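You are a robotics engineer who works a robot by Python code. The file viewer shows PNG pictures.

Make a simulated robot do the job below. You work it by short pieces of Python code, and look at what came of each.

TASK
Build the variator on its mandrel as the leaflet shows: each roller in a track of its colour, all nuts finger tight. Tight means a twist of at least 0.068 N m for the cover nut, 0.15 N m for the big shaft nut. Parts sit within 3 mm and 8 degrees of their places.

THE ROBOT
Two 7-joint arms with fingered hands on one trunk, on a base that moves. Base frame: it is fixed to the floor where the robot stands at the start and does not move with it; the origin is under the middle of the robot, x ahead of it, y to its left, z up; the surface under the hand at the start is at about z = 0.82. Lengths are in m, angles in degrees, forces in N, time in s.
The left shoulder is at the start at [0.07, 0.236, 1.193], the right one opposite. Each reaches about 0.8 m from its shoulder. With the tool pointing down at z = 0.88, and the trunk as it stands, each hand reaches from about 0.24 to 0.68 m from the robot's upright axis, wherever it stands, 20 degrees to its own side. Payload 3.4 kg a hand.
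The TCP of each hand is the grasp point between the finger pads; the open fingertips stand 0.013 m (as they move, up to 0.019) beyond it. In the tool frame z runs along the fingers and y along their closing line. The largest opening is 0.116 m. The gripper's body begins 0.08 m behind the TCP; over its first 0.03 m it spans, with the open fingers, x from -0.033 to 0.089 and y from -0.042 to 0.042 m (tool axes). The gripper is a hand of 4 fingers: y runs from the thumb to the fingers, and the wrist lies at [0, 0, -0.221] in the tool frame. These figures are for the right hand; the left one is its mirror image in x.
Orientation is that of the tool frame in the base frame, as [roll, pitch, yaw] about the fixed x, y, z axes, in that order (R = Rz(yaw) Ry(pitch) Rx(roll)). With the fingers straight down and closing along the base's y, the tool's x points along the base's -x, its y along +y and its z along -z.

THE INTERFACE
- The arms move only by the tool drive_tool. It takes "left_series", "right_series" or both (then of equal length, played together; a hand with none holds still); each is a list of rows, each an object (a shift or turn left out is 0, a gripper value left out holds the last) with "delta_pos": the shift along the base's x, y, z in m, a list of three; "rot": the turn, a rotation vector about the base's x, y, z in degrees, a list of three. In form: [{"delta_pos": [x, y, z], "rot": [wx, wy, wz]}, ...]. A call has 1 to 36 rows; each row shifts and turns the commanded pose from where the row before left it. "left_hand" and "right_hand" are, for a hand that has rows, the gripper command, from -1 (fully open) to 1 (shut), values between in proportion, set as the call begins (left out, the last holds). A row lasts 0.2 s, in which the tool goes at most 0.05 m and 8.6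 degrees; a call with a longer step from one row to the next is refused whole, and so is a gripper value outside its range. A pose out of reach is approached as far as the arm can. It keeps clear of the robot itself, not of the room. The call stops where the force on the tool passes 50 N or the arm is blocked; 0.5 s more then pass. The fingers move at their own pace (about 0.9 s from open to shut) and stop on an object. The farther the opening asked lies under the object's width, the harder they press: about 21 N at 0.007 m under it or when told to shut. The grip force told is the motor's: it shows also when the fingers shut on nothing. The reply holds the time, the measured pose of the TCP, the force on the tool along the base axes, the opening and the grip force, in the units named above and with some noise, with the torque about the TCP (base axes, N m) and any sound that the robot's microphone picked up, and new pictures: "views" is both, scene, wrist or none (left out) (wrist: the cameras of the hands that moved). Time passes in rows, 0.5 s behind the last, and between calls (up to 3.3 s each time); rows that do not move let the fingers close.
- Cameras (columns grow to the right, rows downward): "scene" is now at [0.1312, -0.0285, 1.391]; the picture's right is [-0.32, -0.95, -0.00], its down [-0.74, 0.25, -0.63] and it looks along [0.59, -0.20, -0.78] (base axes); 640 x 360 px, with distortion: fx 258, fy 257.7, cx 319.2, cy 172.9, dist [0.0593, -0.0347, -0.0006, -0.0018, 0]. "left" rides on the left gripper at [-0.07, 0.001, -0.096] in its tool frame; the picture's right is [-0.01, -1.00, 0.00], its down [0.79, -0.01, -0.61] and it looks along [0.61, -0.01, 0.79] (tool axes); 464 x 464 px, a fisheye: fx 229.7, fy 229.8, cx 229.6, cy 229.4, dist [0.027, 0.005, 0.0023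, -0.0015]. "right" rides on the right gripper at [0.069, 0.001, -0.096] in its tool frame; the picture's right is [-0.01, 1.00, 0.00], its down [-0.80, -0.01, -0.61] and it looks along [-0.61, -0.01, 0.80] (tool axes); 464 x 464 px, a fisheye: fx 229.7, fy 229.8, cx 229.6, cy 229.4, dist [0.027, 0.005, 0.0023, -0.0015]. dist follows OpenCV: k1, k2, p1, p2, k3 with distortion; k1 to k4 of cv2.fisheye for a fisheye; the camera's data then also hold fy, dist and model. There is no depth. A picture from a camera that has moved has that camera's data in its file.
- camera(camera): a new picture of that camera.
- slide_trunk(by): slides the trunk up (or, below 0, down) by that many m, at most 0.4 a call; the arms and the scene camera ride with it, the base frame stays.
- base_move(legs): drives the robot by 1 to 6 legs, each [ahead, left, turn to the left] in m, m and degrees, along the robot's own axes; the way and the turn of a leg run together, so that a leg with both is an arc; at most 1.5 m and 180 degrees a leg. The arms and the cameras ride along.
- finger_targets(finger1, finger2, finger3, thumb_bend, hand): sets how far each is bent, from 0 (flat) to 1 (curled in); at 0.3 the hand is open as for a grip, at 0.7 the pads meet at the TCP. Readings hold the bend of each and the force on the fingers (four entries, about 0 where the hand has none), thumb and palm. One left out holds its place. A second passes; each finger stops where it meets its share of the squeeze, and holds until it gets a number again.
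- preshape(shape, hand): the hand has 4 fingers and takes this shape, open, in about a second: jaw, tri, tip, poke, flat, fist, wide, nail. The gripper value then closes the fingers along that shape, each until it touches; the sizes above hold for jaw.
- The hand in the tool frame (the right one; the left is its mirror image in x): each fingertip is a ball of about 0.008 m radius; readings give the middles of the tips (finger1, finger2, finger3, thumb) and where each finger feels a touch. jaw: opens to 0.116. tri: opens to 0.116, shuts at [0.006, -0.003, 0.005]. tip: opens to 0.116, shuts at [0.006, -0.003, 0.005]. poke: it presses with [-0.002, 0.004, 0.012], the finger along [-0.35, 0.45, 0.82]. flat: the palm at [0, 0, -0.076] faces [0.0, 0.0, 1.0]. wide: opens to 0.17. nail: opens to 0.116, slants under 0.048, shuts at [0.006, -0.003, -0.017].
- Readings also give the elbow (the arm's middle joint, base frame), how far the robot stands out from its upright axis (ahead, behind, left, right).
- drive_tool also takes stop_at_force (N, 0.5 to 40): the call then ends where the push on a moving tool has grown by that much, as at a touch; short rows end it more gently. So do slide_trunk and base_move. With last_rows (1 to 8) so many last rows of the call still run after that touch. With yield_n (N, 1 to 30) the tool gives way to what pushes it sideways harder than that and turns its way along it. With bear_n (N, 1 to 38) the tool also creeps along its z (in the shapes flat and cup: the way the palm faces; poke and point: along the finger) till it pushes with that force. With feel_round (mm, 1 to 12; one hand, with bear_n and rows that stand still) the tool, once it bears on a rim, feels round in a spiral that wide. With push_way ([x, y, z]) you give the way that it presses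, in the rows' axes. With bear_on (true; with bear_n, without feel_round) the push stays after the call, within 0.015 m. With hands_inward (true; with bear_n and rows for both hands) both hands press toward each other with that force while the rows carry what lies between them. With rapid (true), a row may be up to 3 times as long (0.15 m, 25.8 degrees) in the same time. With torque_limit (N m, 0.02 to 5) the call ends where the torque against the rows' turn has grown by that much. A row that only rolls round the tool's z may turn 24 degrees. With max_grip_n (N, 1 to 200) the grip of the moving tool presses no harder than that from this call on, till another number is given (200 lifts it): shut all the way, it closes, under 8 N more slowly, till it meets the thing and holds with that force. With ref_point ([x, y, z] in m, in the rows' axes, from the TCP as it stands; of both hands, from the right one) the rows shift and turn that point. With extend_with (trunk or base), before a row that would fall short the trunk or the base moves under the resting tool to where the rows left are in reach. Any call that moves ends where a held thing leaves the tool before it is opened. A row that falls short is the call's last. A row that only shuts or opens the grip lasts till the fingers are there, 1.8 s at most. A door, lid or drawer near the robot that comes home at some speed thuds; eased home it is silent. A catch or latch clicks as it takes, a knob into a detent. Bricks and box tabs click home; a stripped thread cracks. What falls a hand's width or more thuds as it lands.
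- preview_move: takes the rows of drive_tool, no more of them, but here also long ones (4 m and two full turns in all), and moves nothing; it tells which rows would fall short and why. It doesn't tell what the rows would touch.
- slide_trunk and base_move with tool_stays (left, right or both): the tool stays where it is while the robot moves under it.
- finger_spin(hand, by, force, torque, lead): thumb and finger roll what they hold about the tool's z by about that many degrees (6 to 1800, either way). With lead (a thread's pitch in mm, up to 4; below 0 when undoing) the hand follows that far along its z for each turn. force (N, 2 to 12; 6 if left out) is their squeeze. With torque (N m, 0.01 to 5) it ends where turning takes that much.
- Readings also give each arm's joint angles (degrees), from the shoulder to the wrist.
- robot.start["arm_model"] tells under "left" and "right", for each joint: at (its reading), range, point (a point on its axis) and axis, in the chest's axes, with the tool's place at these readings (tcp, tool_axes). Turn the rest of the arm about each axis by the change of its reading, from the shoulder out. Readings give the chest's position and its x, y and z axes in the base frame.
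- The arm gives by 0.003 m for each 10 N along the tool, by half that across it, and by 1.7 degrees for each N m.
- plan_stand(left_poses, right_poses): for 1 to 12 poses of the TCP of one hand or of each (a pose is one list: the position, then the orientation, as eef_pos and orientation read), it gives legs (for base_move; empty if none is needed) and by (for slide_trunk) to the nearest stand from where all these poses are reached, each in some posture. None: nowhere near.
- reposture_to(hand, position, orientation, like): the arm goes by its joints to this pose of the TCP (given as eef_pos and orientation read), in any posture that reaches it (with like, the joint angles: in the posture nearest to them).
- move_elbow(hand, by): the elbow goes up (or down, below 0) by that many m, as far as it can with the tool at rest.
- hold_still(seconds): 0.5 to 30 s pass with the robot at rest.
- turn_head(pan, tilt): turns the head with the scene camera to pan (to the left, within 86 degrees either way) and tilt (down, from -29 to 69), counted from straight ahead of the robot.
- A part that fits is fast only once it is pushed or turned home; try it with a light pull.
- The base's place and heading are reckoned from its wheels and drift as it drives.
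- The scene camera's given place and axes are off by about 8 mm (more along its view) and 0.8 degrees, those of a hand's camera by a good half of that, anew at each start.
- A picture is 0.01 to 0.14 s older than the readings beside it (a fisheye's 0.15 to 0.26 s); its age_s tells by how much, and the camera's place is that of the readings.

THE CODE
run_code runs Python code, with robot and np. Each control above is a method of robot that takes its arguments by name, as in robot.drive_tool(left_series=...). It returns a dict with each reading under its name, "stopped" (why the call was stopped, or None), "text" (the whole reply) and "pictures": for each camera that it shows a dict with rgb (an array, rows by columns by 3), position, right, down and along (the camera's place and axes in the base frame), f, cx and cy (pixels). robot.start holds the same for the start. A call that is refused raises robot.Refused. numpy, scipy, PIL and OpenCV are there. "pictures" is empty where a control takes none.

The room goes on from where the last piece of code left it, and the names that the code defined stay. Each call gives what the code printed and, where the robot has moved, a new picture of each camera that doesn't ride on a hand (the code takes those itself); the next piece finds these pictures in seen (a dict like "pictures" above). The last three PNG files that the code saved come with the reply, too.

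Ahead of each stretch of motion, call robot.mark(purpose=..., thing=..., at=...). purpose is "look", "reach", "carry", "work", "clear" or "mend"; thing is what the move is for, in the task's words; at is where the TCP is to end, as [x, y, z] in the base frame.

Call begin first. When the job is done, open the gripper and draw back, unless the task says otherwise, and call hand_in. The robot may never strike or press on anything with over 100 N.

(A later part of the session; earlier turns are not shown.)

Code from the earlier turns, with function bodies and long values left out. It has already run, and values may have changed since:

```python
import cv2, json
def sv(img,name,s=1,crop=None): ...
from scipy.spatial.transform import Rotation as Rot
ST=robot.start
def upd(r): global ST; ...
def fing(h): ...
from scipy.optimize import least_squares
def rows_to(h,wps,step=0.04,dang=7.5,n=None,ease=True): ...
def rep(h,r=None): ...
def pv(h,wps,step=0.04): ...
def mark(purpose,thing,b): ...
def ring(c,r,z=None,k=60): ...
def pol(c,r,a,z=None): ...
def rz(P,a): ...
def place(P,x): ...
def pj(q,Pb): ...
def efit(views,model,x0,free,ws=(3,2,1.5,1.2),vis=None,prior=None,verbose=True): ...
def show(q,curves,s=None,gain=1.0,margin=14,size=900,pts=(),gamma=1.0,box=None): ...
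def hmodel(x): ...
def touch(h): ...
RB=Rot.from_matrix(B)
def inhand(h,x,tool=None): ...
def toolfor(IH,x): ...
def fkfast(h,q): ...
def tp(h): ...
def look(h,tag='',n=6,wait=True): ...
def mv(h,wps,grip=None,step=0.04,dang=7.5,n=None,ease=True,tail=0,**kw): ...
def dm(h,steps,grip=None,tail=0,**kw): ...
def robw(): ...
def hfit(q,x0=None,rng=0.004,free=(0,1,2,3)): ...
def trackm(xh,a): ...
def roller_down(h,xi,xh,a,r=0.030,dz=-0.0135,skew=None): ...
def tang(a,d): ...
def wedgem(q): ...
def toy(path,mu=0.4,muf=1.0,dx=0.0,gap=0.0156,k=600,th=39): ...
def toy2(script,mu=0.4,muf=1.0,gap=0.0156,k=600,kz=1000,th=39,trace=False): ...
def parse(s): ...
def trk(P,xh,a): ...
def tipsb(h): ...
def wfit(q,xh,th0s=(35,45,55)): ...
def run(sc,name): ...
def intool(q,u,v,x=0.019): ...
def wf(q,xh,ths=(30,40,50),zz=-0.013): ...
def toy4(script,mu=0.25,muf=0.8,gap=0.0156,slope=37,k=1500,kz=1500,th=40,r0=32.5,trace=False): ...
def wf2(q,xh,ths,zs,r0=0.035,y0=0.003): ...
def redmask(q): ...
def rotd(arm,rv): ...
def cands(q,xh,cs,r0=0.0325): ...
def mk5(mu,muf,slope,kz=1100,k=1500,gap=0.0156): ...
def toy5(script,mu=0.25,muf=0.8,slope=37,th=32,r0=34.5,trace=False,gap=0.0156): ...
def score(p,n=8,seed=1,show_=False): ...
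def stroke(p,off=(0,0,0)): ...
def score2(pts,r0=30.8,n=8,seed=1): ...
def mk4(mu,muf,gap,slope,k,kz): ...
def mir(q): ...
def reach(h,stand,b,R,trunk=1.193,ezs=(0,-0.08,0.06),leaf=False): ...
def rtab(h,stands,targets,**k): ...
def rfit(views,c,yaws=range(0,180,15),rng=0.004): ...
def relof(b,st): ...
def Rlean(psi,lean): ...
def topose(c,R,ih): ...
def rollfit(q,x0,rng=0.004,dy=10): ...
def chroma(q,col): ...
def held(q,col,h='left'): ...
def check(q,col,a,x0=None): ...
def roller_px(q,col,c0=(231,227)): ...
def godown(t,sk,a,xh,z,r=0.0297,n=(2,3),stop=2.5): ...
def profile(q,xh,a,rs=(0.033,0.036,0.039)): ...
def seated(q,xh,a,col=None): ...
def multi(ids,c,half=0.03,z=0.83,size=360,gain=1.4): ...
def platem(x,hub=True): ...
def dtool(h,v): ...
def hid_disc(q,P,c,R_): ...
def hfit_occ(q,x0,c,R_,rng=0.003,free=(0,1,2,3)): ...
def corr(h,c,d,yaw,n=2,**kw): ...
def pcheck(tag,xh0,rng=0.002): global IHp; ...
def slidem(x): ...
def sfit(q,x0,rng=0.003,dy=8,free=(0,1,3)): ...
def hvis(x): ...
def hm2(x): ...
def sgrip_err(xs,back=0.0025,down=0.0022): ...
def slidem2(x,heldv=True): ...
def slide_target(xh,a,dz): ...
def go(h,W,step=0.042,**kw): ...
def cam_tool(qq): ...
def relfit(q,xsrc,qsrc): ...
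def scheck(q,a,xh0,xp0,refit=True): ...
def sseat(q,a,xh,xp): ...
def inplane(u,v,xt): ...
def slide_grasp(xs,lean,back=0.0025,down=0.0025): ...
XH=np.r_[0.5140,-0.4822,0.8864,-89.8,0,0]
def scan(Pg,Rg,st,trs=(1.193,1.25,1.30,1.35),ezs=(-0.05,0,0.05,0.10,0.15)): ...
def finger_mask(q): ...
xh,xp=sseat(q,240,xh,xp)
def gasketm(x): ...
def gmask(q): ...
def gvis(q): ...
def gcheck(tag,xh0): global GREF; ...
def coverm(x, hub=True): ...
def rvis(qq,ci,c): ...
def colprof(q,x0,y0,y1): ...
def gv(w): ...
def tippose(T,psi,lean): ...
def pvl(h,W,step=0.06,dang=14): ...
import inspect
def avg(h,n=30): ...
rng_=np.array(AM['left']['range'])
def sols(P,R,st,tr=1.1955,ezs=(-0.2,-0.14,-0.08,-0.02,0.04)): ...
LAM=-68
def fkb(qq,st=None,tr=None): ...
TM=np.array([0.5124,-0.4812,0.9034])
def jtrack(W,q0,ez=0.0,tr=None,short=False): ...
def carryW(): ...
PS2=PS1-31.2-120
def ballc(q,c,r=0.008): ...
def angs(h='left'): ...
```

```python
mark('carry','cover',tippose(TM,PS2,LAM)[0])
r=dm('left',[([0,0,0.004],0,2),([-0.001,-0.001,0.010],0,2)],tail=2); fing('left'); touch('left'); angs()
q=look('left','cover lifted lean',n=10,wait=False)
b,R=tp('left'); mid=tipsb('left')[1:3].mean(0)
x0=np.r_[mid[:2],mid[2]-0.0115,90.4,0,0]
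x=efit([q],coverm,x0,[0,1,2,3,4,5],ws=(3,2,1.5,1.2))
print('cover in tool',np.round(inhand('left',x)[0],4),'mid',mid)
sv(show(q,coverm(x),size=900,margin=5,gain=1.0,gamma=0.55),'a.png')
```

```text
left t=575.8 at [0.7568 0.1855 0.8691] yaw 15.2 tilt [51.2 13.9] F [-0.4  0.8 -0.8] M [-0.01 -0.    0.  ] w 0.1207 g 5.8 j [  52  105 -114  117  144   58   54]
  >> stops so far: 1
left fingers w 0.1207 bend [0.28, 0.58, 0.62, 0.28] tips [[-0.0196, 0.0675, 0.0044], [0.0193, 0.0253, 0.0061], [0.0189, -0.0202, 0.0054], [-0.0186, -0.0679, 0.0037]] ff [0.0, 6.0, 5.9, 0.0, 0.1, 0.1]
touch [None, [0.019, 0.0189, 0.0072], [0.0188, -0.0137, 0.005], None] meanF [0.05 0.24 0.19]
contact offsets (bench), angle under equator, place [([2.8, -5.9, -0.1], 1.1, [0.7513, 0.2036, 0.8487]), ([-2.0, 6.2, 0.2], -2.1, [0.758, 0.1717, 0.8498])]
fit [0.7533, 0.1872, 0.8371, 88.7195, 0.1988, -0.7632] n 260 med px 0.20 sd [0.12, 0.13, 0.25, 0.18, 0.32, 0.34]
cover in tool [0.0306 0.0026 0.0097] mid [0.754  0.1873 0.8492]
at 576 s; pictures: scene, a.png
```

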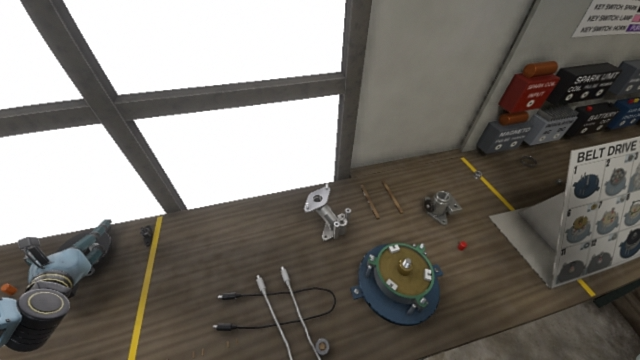

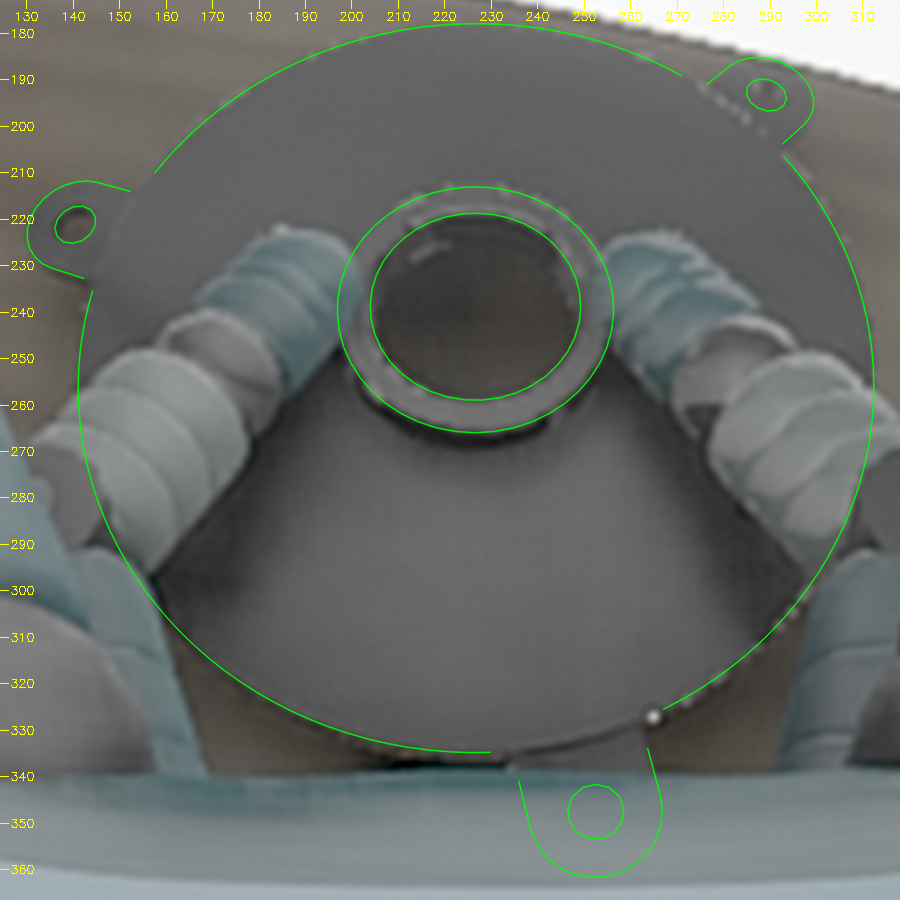

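```python
CREF=(x.copy(),q); IHC=inhand('left',x)
def ik3(P,R,q0,j3,tr=None,it=60):
    u,v,hb=robw(); tr=tr or ST['chest position'][2]; Rs=Rot.from_euler('z',hb,degrees=True); c=np.array([u,v,tr]); p=Rs.inv().apply(np.asarray(P)-c); Rt=(Rs.inv()*RB*R).as_matrix(); qq=np.array(q0,float); qq[2]=j3; I=[0,1,3,4,5,6]
    for k in range(it):
        Pp,Q,pts,ax=fkfast('left',qq); e=np.r_[p-Pp,0.25*cv2.Rodrigues(Rt@Q.T)[0].ravel()]; J=np.vstack([np.cross(ax,Pp-pts).T,0.25*ax.T])[:,I]
        dq=np.degrees(np.linalg.solve(J.T@J+2e-5*np.eye(6),J.T@e)); qq[I]+=dq*min(1,12/max(np.abs(dq).max(),1e-9))
        if np.abs(dq).max()<0.05: break
    return qq,np.linalg.norm(e),np.minimum(qq-rng_[:,0],rng_[:,1]-qq).min(),Rs.apply(pts[[1,3,5]])+c
def cpose(u,v,z,rot): return toolfor(IHC,[u,v,z,CREF[0][3]+rot,0,0])
ROT=60.2-120-CREF[0][3]; print(ROT)
WC=[cpose(*a) for a in ((0.748,0.165,0.86,-8),(0.738,0.11,0.878,-26),(0.725,0.03,0.888,-50),(0.70,-0.08,0.897,-76),(0.655,-0.20,0.912,-101),(0.605,-0.31,0.93,-121),(0.555,-0.41,0.94,-138),(0.523,-0.465,0.94,ROT+2),(0.5124,-0.4812,0.937,ROT))]
for j3 in (-114,-130):
    qq=np.array(ST['left_joint angles'])
    for P,R in WC+[cpose(0.5124,-0.4812,0.892,ROT)]:
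        qq,e,m,pts=ik3(P,R,qq,j3); print(np.round(qq).astype(int).tolist(),'m %.0f e %.3f'%(m,e),'wrist',np.round(pts[2],3),'elb',np.round(pts[1],2))
    print()
print(len(rows_to('left',WC,0.036,8.0)))
r=pv('left',WC,0.036)
```

```text
-148.51952800713062
[56, 112, -114, 121, 138, 49, 51] m 23 e 0.000 wrist [0.549 0.137 0.978] elb [0.41 0.24 1.23]
[58, 117, -114, 124, 117, 35, 59] m 20 e 0.000 wrist [0.54  0.145 0.996] elb [0.38 0.24 1.24]
[64, 118, -114, 123, 74, 23, 88] m 21 e 0.000 wrist [0.559 0.142 1.006] elb [0.38 0.24 1.23]
[73, 110, -114, 123, 18, 20, 134] m 21 e 0.000 wrist [0.6   0.094 1.015] elb [0.41 0.24 1.2 ]
[80, 93, -114, 123, -13, 24, 163] m 9 e 0.000 wrist [0.638 0.    1.03 ] elb [0.48 0.21 1.18]
[86, 71, -114, 119, -21, 27, 174] m -2 e 0.000 wrist [ 0.657 -0.116  1.048] elb [0.57 0.15 1.18]
[89, 45, -114, 106, -14, 32, 173] m -1 e 0.000 wrist [ 0.662 -0.24   1.058] elb [0.62 0.04 1.18]
[90, 30, -114, 95, -9, 36, 171] m 1 e 0.000 wrist [ 0.654 -0.312  1.058] elb [ 0.63 -0.03  1.18]
[89, 25, -114, 92, -8, 37, 170] m 2 e 0.000 wrist [ 0.648 -0.333  1.055] elb [ 0.63 -0.06  1.18]
[83, 23, -114, 87, -9, 38, 165] m 7 e 0.000 wrist [ 0.648 -0.333  1.01 ] elb [ 0.63 -0.06  1.15]

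[80, 118, -130, 121, 139, 42, 40] m 17 e 0.000 wrist [0.549 0.137 0.978] elb [0.36 0.24 1.2 ]
[85, 127, -130, 124, 121, 22, 44] m 17 e 0.000 wrist [0.54  0.145 0.996] elb [0.32 0.24 1.19]
[92, 127, -130, 123, 27, 9, 125] m 17 e 0.000 wrist [0.559 0.142 1.006] elb [0.32 0.24 1.17]
[94, 115, -130, 123, -13, 19, 160] m 12 e 0.000 wrist [0.6   0.094 1.015] elb [0.38 0.24 1.17]
[97, 94, -130, 123, -17, 24, 165] m 7 e 0.000 wrist [0.638 0.    1.03 ] elb [0.48 0.22 1.18]
[100, 67, -130, 119, -6, 25, 162] m 10 e 0.000 wrist [ 0.657 -0.116  1.048] elb [0.58 0.14 1.2 ]
[102, 39, -130, 106, 11, 32, 153] m 17 e 0.000 wrist [ 0.662 -0.24   1.058] elb [0.63 0.01 1.22]
[102, 23, -130, 95, 18, 37, 151] m 17 e 0.000 wrist [ 0.654 -0.312  1.058] elb [ 0.63 -0.06  1.23]
[101, 18, -130, 92, 20, 39, 151] m 17 e 0.000 wrist [ 0.648 -0.333  1.055] elb [ 0.63 -0.08  1.23]
[94, 17, -130, 87, 18, 39, 147] m 17 e 0.000 wrist [ 0.648 -0.333  1.01 ] elb [ 0.63 -0.09  1.2 ]

23
preview left : every row is in reach
at 576 s; pictures: scene
```

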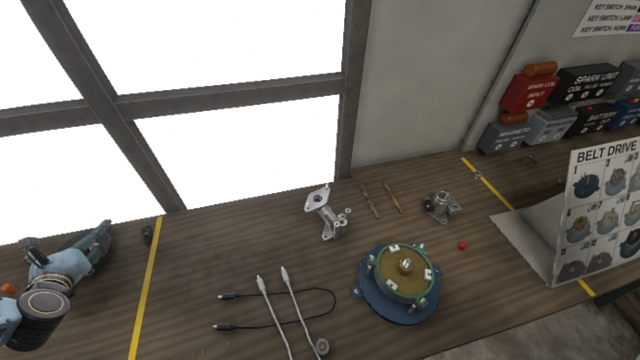

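```python
r=pv('left',WC+[cpose(0.5124,-0.4812,0.892,ROT)],0.036)
if 'every row is in reach' in r['text']:
    mark('carry','cover',cpose(0.5124,-0.4812,0.892,ROT)[0])
    r=mv('left',WC,step=0.032,dang=6.8); fing('left'); touch('left'); angs()
    q=look('left','cover hover',n=10)
    xp=relfit(q,*CREF); x=efit([q],coverm,xp,[0,1,2,3,4,5],ws=(2,1.5,1.2)); print('shift in hand',np.round((x-xp)*[1e3,1e3,1e3,1,1,1],2))
    XH[:2]=[0.5124,-0.4812]
    sv(show(q,coverm(x)+[(c) for c in hm2(XH)],size=900,margin=15,gain=1.0,gamma=0.6),'a.png')
    s=look('scene','cover hover',n=8,wait=False); sv(show(s,coverm(x),size=900,margin=30,gamma=0.7),'b.png')
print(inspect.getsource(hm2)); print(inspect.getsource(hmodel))
```

```text
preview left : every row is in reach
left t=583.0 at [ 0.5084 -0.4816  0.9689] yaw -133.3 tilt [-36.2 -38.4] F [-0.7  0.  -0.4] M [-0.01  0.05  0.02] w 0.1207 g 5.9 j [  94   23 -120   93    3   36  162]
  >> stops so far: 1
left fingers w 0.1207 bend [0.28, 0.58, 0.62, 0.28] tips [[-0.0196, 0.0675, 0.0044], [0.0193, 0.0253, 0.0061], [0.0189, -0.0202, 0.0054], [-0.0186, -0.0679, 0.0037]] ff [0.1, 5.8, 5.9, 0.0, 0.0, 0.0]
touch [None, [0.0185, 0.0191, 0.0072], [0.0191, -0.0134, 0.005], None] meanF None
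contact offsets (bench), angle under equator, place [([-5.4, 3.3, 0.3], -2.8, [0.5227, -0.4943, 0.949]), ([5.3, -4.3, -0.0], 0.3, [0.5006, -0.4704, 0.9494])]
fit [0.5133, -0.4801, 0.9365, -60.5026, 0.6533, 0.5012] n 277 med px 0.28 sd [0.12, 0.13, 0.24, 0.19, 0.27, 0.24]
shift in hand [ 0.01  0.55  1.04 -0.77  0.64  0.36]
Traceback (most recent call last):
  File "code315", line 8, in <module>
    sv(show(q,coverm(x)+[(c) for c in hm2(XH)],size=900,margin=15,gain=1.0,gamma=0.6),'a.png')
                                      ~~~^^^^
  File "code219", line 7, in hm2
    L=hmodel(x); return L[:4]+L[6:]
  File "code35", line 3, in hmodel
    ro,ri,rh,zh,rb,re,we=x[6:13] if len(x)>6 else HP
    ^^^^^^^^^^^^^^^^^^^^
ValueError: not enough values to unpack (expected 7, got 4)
at 583 s; pictures: scene
```

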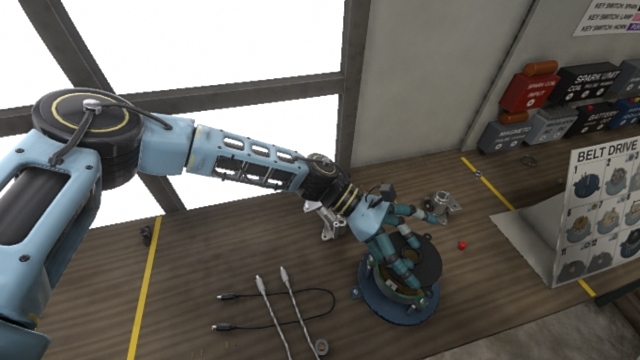

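```python
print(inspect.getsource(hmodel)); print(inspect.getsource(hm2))
for k,v in list(globals().items()):
    try:
        a=np.asarray(v,float)
        if a.ndim==1 and a.size in(7,13,14) and k not in('q0','q1','qe','qq'): print(k,np.round(a,4).tolist())
    except Exception: pass
import linecache,re
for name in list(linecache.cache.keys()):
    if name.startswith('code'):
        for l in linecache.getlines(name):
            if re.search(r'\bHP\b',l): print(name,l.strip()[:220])
sv(q['rgb'],'a.png',2)
```

```text
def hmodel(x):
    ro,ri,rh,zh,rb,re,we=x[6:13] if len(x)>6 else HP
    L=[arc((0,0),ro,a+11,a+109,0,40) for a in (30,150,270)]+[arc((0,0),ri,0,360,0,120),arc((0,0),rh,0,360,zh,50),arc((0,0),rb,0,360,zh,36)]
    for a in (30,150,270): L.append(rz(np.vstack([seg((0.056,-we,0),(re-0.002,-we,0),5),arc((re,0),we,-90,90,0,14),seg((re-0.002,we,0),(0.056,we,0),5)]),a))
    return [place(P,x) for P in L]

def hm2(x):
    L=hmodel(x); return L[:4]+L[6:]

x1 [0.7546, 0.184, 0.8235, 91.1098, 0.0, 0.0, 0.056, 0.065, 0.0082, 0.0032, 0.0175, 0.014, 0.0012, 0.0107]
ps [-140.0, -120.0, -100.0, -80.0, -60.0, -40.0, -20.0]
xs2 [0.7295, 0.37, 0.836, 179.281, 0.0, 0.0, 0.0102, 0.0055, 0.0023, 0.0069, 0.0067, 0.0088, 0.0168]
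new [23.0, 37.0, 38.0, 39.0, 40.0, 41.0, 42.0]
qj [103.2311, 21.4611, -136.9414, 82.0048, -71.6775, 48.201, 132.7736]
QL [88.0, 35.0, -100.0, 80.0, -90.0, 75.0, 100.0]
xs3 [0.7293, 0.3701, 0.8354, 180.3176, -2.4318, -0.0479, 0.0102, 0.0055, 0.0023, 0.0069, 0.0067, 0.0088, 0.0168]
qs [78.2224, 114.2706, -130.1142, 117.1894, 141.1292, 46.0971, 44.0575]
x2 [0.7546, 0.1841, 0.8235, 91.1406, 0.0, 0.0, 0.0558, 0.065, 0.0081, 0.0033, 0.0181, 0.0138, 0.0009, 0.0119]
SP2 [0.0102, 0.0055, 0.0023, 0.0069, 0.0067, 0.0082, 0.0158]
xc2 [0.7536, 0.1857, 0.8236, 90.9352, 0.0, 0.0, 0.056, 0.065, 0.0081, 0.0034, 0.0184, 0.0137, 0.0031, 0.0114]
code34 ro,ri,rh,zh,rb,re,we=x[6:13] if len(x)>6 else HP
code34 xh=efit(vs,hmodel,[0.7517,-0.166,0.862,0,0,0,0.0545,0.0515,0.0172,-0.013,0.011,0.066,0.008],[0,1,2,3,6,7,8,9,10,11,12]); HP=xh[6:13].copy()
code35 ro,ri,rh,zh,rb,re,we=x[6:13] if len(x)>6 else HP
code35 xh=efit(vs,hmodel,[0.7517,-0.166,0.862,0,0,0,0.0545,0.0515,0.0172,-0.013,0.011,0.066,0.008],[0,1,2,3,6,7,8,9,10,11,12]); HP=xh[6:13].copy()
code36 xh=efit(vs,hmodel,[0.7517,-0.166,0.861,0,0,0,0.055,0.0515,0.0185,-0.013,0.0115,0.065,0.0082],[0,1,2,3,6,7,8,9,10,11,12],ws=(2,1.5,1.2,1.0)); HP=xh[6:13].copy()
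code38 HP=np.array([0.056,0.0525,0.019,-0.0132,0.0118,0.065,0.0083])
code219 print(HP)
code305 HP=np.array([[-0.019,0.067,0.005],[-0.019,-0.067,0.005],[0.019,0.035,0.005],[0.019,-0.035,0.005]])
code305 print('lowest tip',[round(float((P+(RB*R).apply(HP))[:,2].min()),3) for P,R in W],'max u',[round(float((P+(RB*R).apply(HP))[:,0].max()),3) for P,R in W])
at 583 s; pictures: a.png
```

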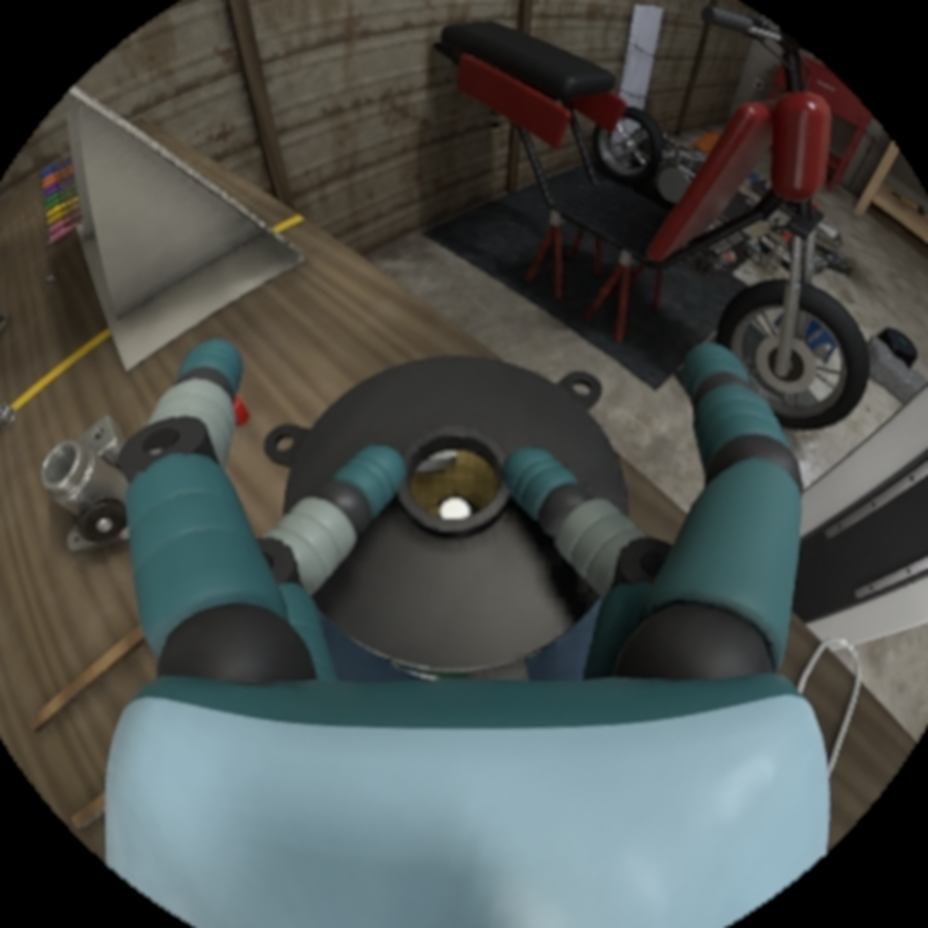

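```python
HP=np.array([0.056,0.0525,0.019,-0.0132,0.0118,0.065,0.0083])
def mand(xh,ztop=0.919):
    return [ring(pol(xh,0.065,xh[3]+150+a,xh[2]+0.017),0.0025,k=16) for a in (0,120,240)]+[ring(np.r_[xh[:2],ztop],0.006,k=24),ring(np.r_[xh[:2],xh[2]+0.0175],0.0126,k=36)]
XHA=np.array([0.5124,-0.4812,0.8868,-89.8,0,0])
sv(show(q,coverm(x)+mand(XHA),size=900,margin=15,gain=1.0,gamma=0.6),'a.png')
s=look('scene','cover hover',n=10,wait=False); sv(show(s,coverm(x)+mand(XHA),size=900,margin=12,gamma=0.7),'b.png')
sv(show(q,coverm(x)+mand(XHA),box=ring(np.r_[x[:2],x[2]+0.011],0.02),size=700,margin=4,gamma=0.8),'c.png')
```

```text
at 583 s; pictures: a.png, b.png, c.png
```

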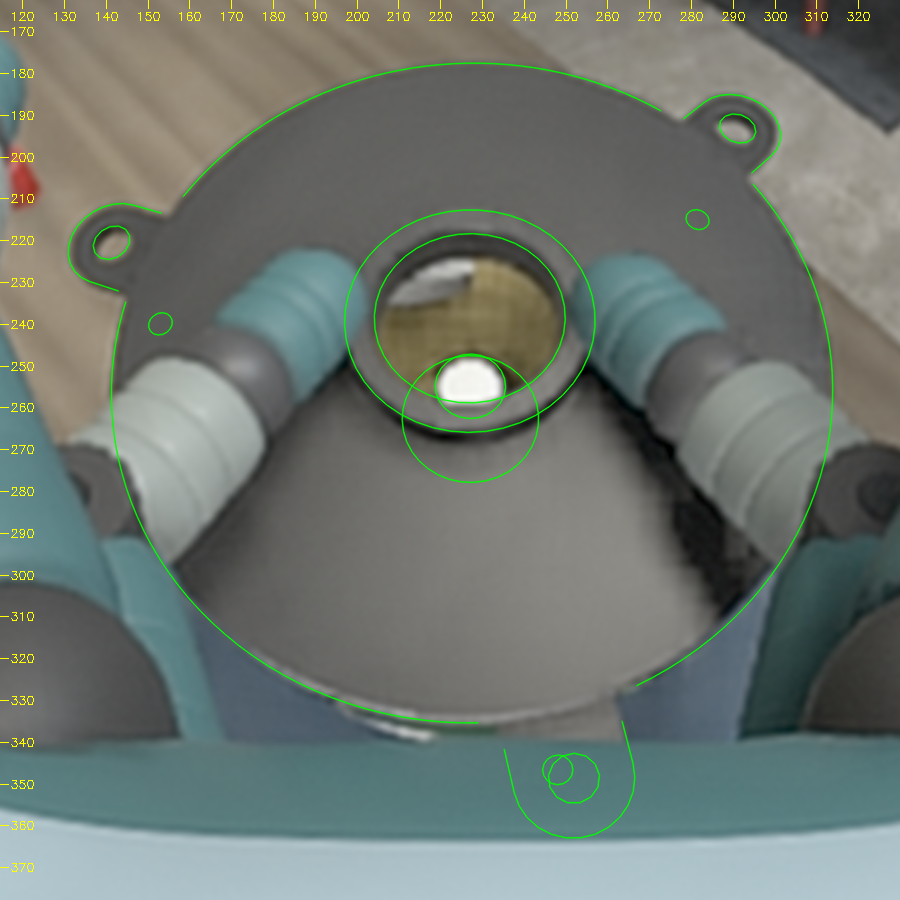

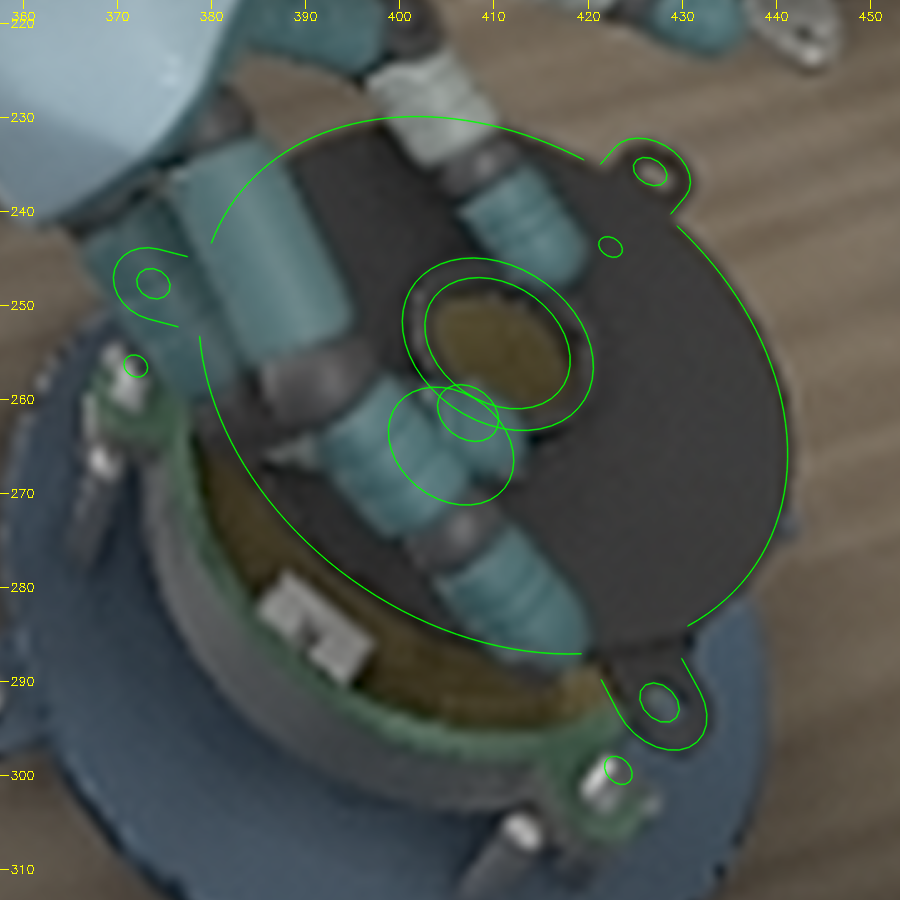

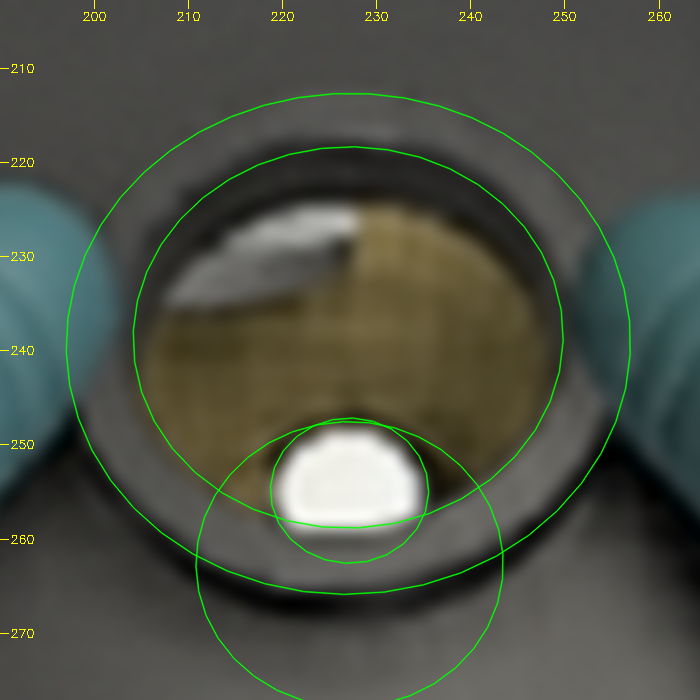

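```python
xa=x.copy(); xa[4:6]=[0.5,0.15]; xa[2]=0.5*(x[2]+xp[2])
CREF=(xa.copy(),q); IHC=inhand('left',xa)
P,R=toolfor(IHC,[0.5125,-0.4811,0.9092,-59.85,0,0])
r=mv('left',[(P,R)],n=5,stop_at_force=3.0); fing('left'); touch('left')
def ccheck(tag):
    q=look('left',tag,n=12)
    xp=relfit(q,*CREF); x=efit([q],coverm,xp,[0,1,2,3,4,5],ws=(2,1.5,1.2)); print('pred',np.round(xp,4),'shift in hand',np.round((x-xp)*[1e3,1e3,1e3,1,1,1],2))
    M=mand(XHA); s=look('scene',tag,n=12,wait=False)
    ims=[show(q,coverm(x)+M,box=ring(pol(XHA,0.065,a,x[2]),0.011),size=400,margin=2,gamma=0.7) for a in (300,180)]+[show(q,coverm(x)+M,box=ring(np.r_[x[:2],x[2]+0.011],0.019),size=400,margin=2,gamma=0.7)]
    ims2=[show(q,[ring([9,9,0],0.001)],box=ring(pol(XHA,0.065,a,x[2]),0.011),size=400,margin=2,gamma=0.7) for a in (300,180)]+[show(q,[ring([9,9,0],0.001)],box=ring(np.r_[x[:2],x[2]+0.011],0.019),size=400,margin=2,gamma=0.7)]
    sv(np.vstack([np.hstack(ims),np.hstack(ims2)]),'a.png')
    ims=[show(s,[ring([9,9,0],0.001)],box=ring(pol(XHA,0.065,a,x[2]),0.013),size=400,margin=2,gamma=0.7) for a in (60,180,300)]
    ims2=[show(s,coverm(x)+M,box=ring(pol(XHA,0.065,a,x[2]),0.013),size=400,margin=2,gamma=0.7) for a in (60,180,300)]
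    sv(np.vstack([np.hstack(ims2),np.hstack(ims)]),'b.png')
    return q,s,x
q,s,x=ccheck('cover over studs')
```

```text
left t=585.2 at [ 0.5085 -0.4819  0.9406] yaw -132.6 tilt [-35.7 -39. ] F [-0.6 -0.1 -1. ] M [ 0.    0.02 -0.03] w 0.1207 g 5.9 j [  90   23 -120   91    2   36  159]
  >> stops so far: 1
left fingers w 0.1207 bend [0.28, 0.58, 0.62, 0.28] tips [[-0.0196, 0.0675, 0.0044], [0.0193, 0.0253, 0.0061], [0.0189, -0.0202, 0.0054], [-0.0186, -0.0679, 0.0037]] ff [0.0, 5.9, 6.0, 0.0, 0.0, 0.1]
touch [None, [0.0196, 0.0191, 0.0078], [0.0192, -0.0135, 0.0048], None] meanF None
fit [0.5126, -0.4823, 0.9103, -60.1333, 0.8661, 0.6091] n 279 med px 0.32 sd [0.12, 0.15, 0.25, 0.18, 0.29, 0.25]
pred [  0.5124  -0.4821   0.9096 -59.9727   0.003   -0.1047] shift in hand [ 0.18 -0.24  0.71 -0.16  0.86  0.71]
at 586 s; pictures: scene, a.png, b.png
```

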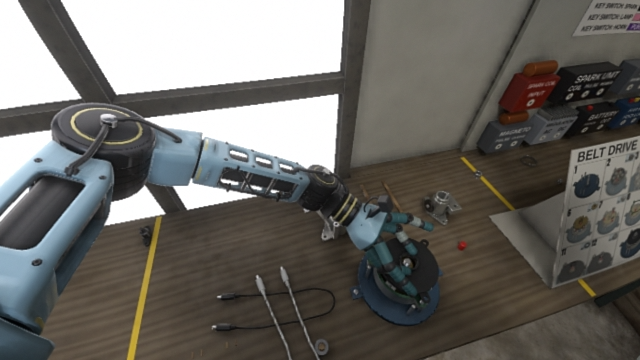

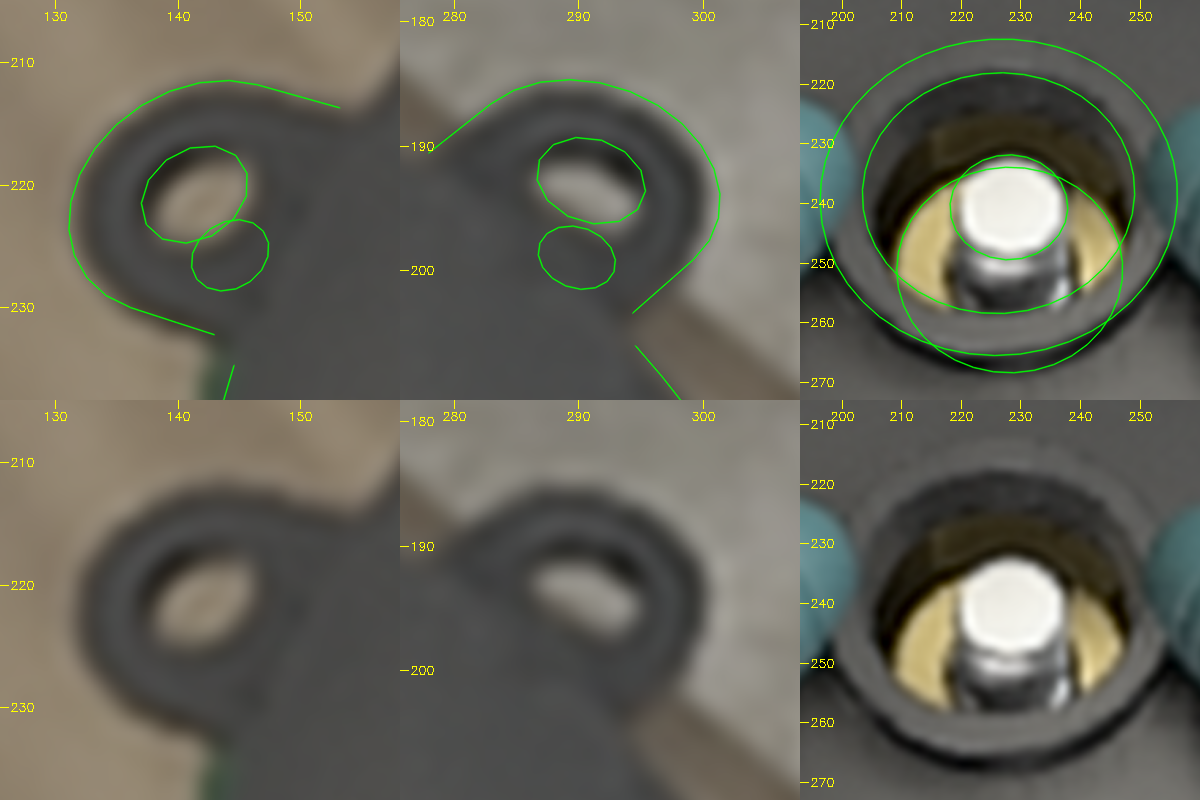

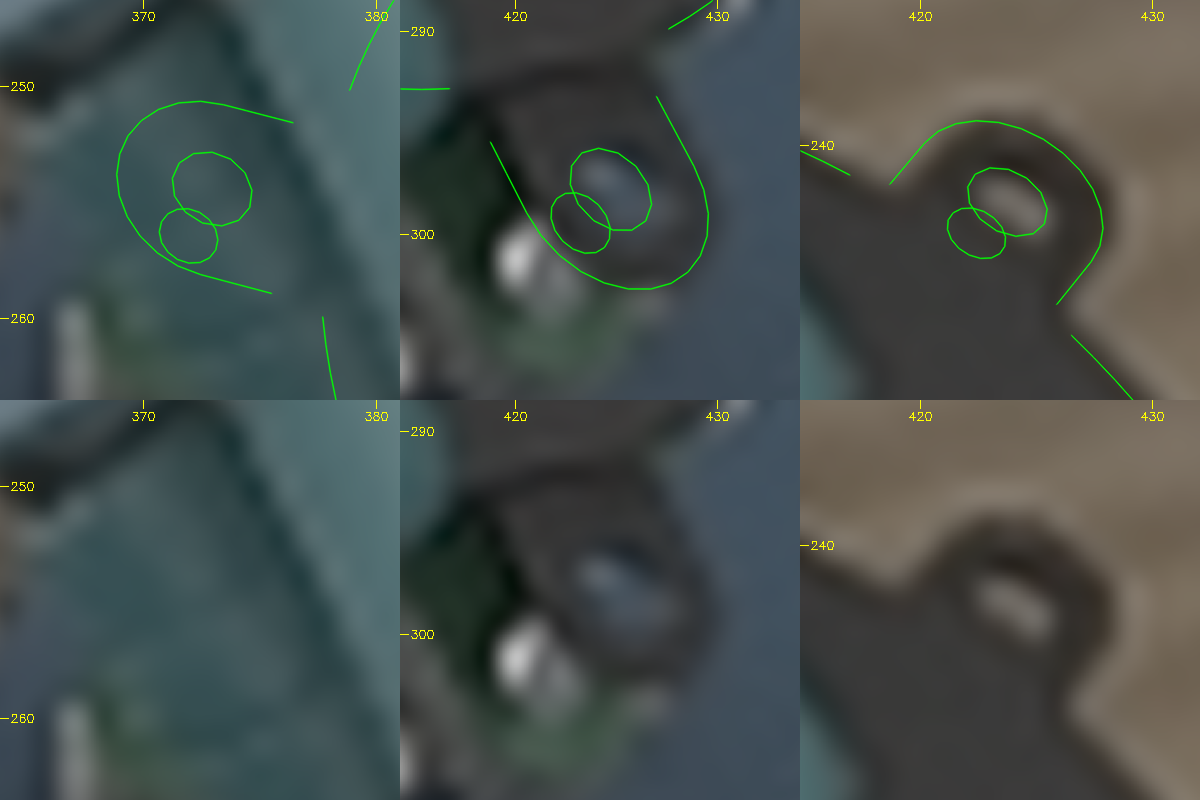

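```python
r=corr('left',x,[-0.0001,0.0010,-0.0012],0.25,n=1)
q=look('left','cover centred',n=8); xp=relfit(q,*CREF); print('pred',np.round(xp,4))
```

```text
left t=586.4 at [ 0.5083 -0.4818  0.9398] yaw -132.4 tilt [-35.6 -39.1] F [ 1.2  0.4 -0.8] M [0.01 0.   0.01] w 0.1207 g 5.4 j [  90   23 -120   92    2   35  159]
  >> stops so far: 1
pred [  0.5125  -0.4808   0.9087 -59.6887   0.0422  -0.1116]
at 587 s; pictures: scene
```

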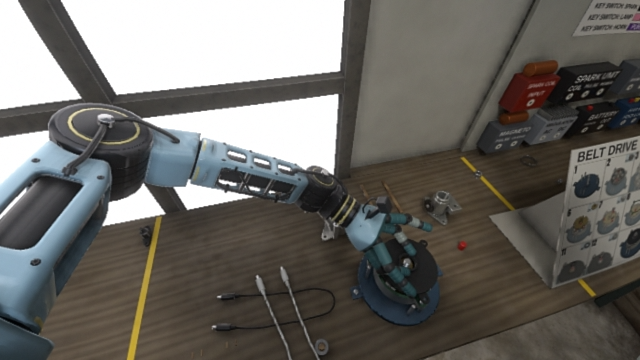

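```python
r=dm('left',[([0,-0.0002,-0.006],0,4)],stop_at_force=2.0); fing('left'); touch('left')
q,s,x=ccheck('cover on studs')
```

```text
left t=588.5 at [ 0.509  -0.4807  0.9381] yaw -132.1 tilt [-35.2 -39.4] F [ 1.7  1.5 10.3] M [-0.26 -0.18  0.29] w 0.1207 g 2.6 j [  90   23 -120   92    2   34  158] STOP: stopped in row 4 (left hand): the force on the tool changed by as much as was asked; the commanded pose now lies on the row's line, as far along as the tool got
  >> stops so far: 1
left fingers w 0.1207 bend [0.28, 0.65, 0.7, 0.28] tips [[-0.0196, 0.0675, 0.0044], [0.0192, 0.0152, 0.0038], [0.0188, -0.0094, 0.002], [-0.0186, -0.0679, 0.0037]] ff [0.0, 3.1, 2.5, 0.0, 0.0, 0.1]
touch [None, [0.0203, 0.011, 0.0062], [0.019, -0.0023, 0.0046], None] meanF None
fit [0.514, -0.4804, 0.9068, -59.9103, 0.2162, -1.1877] n 157 med px 0.25 sd [0.21, 0.21, 0.47, 0.34, 0.47, 0.4]
pred [  0.5131  -0.4799   0.9068 -59.3632  -0.071   -0.3868] shift in hand [ 0.86 -0.54 -0.01 -0.55  0.29 -0.8 ]
at 590 s; pictures: scene, a.png, b.png
```

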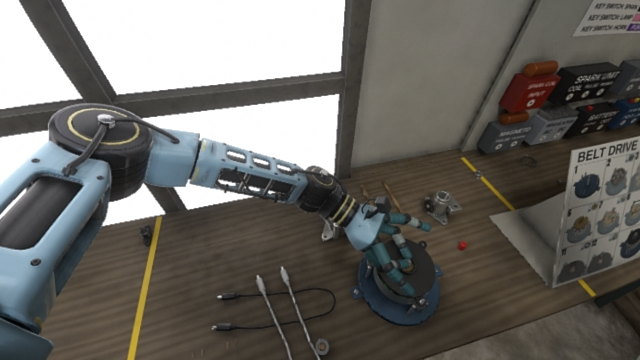

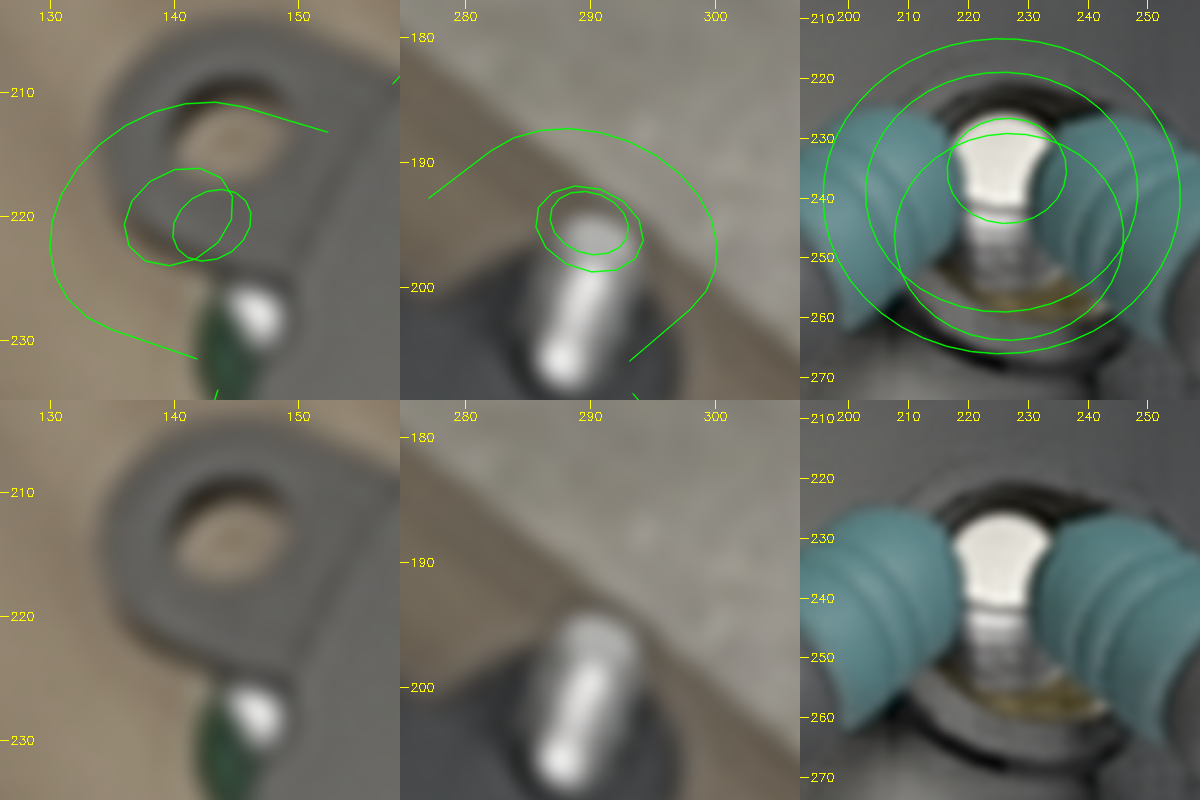

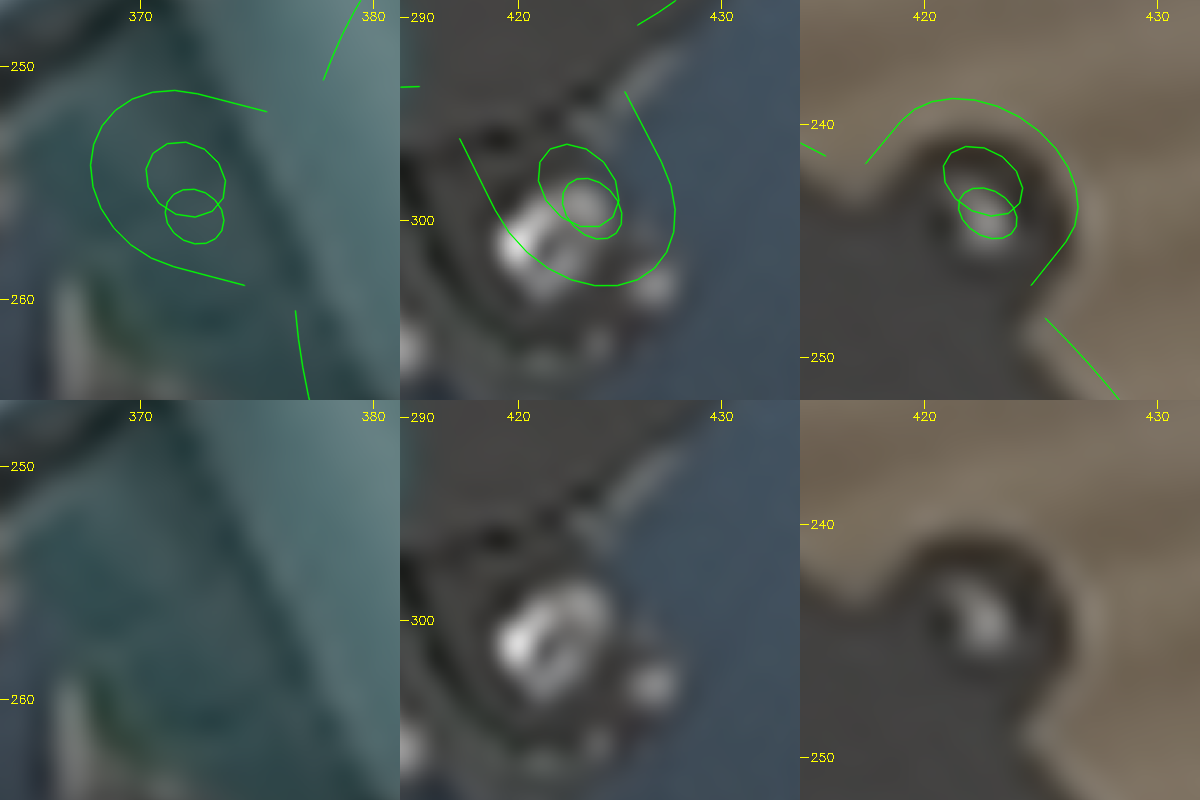

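```python
sv(show(q,[ring([9,9,0],0.001)],box=ring(XHA[:3],0.08,z=0.9),size=950,margin=10,gamma=0.65),'a.png')
sv(show(s,[ring([9,9,0],0.001)],box=ring(XHA[:3],0.085,z=0.895),size=950,margin=6,gamma=0.65),'b.png')
print(ST['text'][-700:])
```

```text
right_width: 0.0099
right_gripper_force: 0.1
right_shape: fingers
right_bend: [0.85, 0.0, 0.12, 0.56]
right_finger forces: [0.1, 0.1, 0.0, 0.0, 0.1, 0.1]
right_fingertips: [[0.019, -0.013, -0.0147], [-0.0191, 0.0915, -0.0105], [-0.0187, -0.0825, -0.0039], [0.0183, -0.0283, 0.0043]]
right_joint angles: [-45.3, 72.9, 71.4, 141.1, -78.4, 114.6, 82.8]
right_elbow: [-0.1476, -0.6769, 1.1499]
trunk travel left (down, up): [-0.701, 0.239]
robot x, y, heading: [0.1304, -0.2565, -38.1]
stands out: [0.503, 0.263, 0.396, 0.573]
chest position: [0.1331, -0.2565, 1.1945]
chest axes: [[0.7889, -0.6145, -0.0012], [0.6145, 0.7889, 0.0003], [0.0008, -0.001, 1.0]]
head pan, tilt: [10.1, 45.0]
stops so far: 1
at 590 s; pictures: a.png, b.png
```

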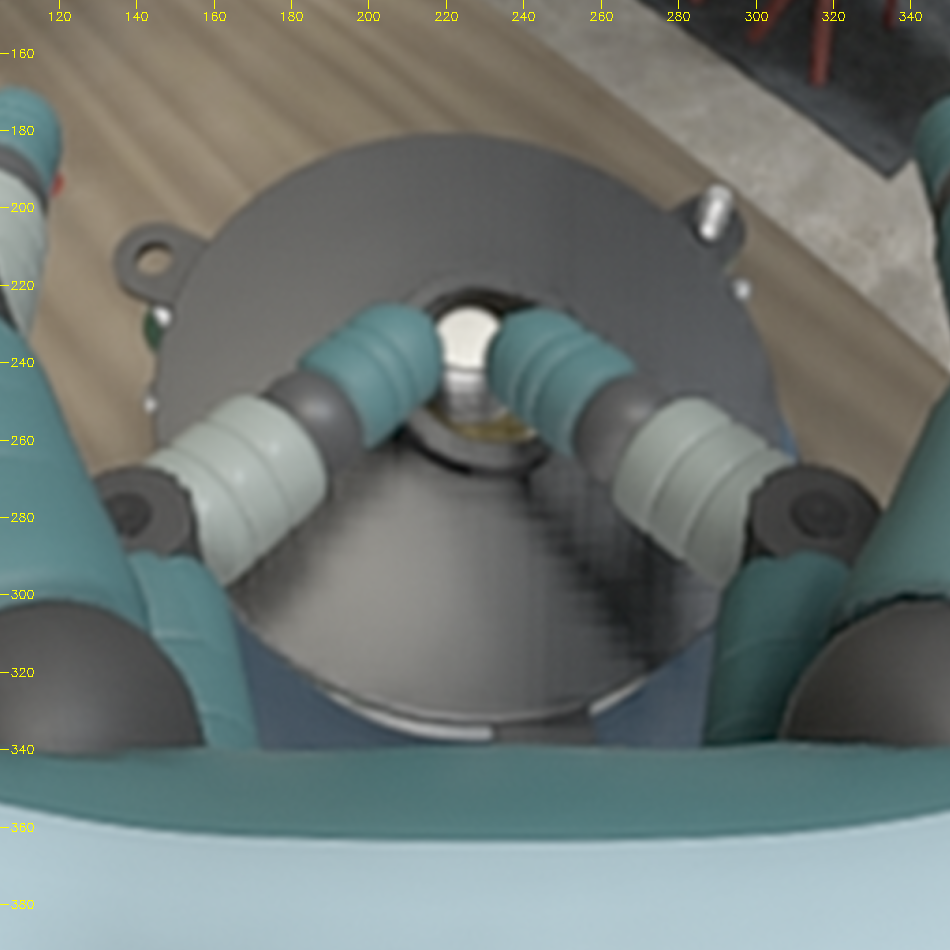

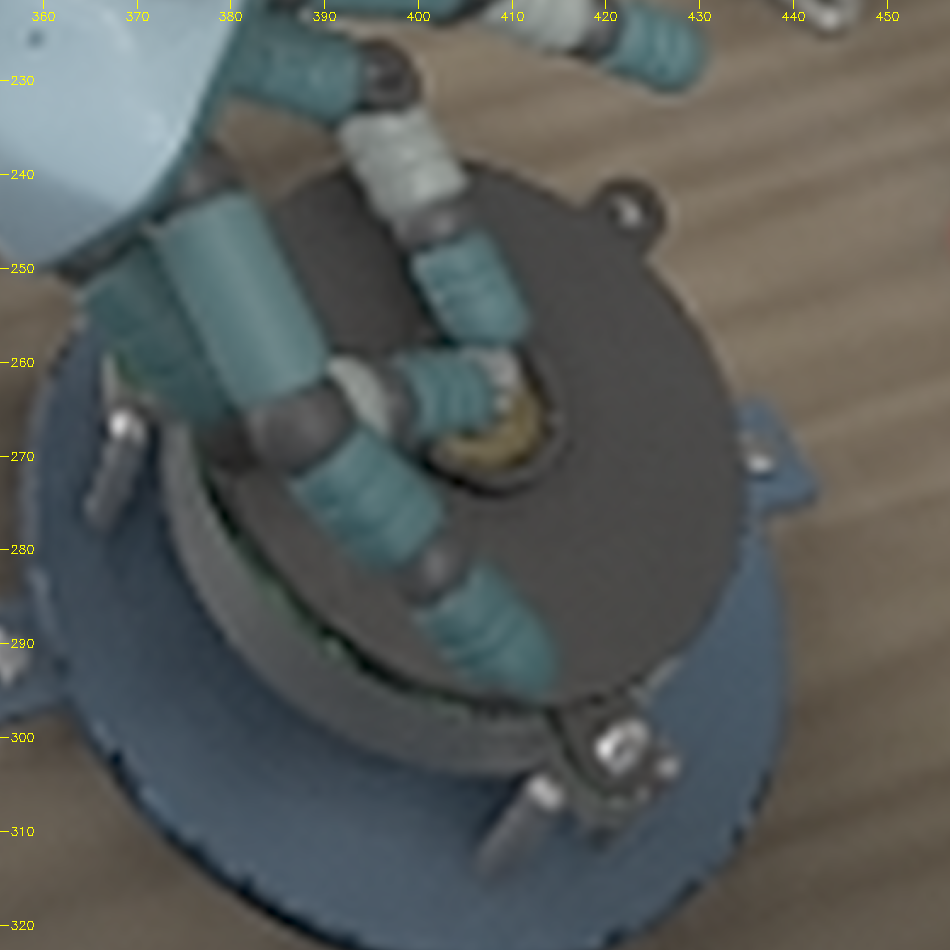

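```python
def eyes(x): return np.array([place(rz(np.array([[0.065,0,0]]),a),x)[0] for a in (0,120,240)])
def resid(y):
    E=eyes(y); hubc=place(np.array([[0,0,0.0114]]),y)[0]
    r=[pj(q,E[0])[0]-[144.5,213.0],(pj(s,E[0])[0]-[422.3,244.3])*1.5,pj(q,E[2])[0]-[288,205.8],(pj(s,E[2])[0]-[421.0,302.3])*1.0,0.5*(pj(s,hubc)[0]-[407,264.5])]
    return np.concatenate(r+[(y[:2]-XHA[:2])/0.002])
y=least_squares(resid,[0.5124,-0.4812,0.901,-58,-5,-3],x_scale=[1e-3,1e-3,1e-3,1,1,1]).x; print(np.round(y,4),np.round(resid(y),1))
x=efit([q,s],coverm,y,[0,1,2,3,4,5],ws=(2,1.5,1.2))
ST_=np.array([pol(XHA,0.065,a+0.2,0.9038) for a in (300,60,180)])
print('eyes',np.round(eyes(x),4)); print('eye - stud top mm',np.round((eyes(x)-ST_)*1e3,1))
sv(show(q,coverm(x)+mand(XHA),size=950,margin=10,gamma=0.65),'a.png')
sv(show(s,coverm(x)+mand(XHA),size=950,margin=6,gamma=0.65),'b.png')
```

```text
[  0.5108  -0.4799   0.8985 -60.4065  -9.0289  -7.9398] [-0.1  1.   2.2 -1.3  0.2  0.1 -0.   0.6 -0.6  0.5 -0.8  0.7]
fit [0.5112, -0.4791, 0.9009, -60.2379, -8.8893, -7.8714] n 531 med px 0.30 sd [0.1, 0.19, 0.31, 0.2, 0.35, 0.31]
eyes [[ 0.5425 -0.5345  0.914 ]
 [ 0.5442 -0.4232  0.8967]
 [ 0.4468 -0.4795  0.892 ]]
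eye - stud top mm [[ -2.6   2.9  10.2]
 [ -0.5   1.6  -7.1]
 [ -0.6   1.9 -11.8]]
at 590 s; pictures: a.png, b.png
```

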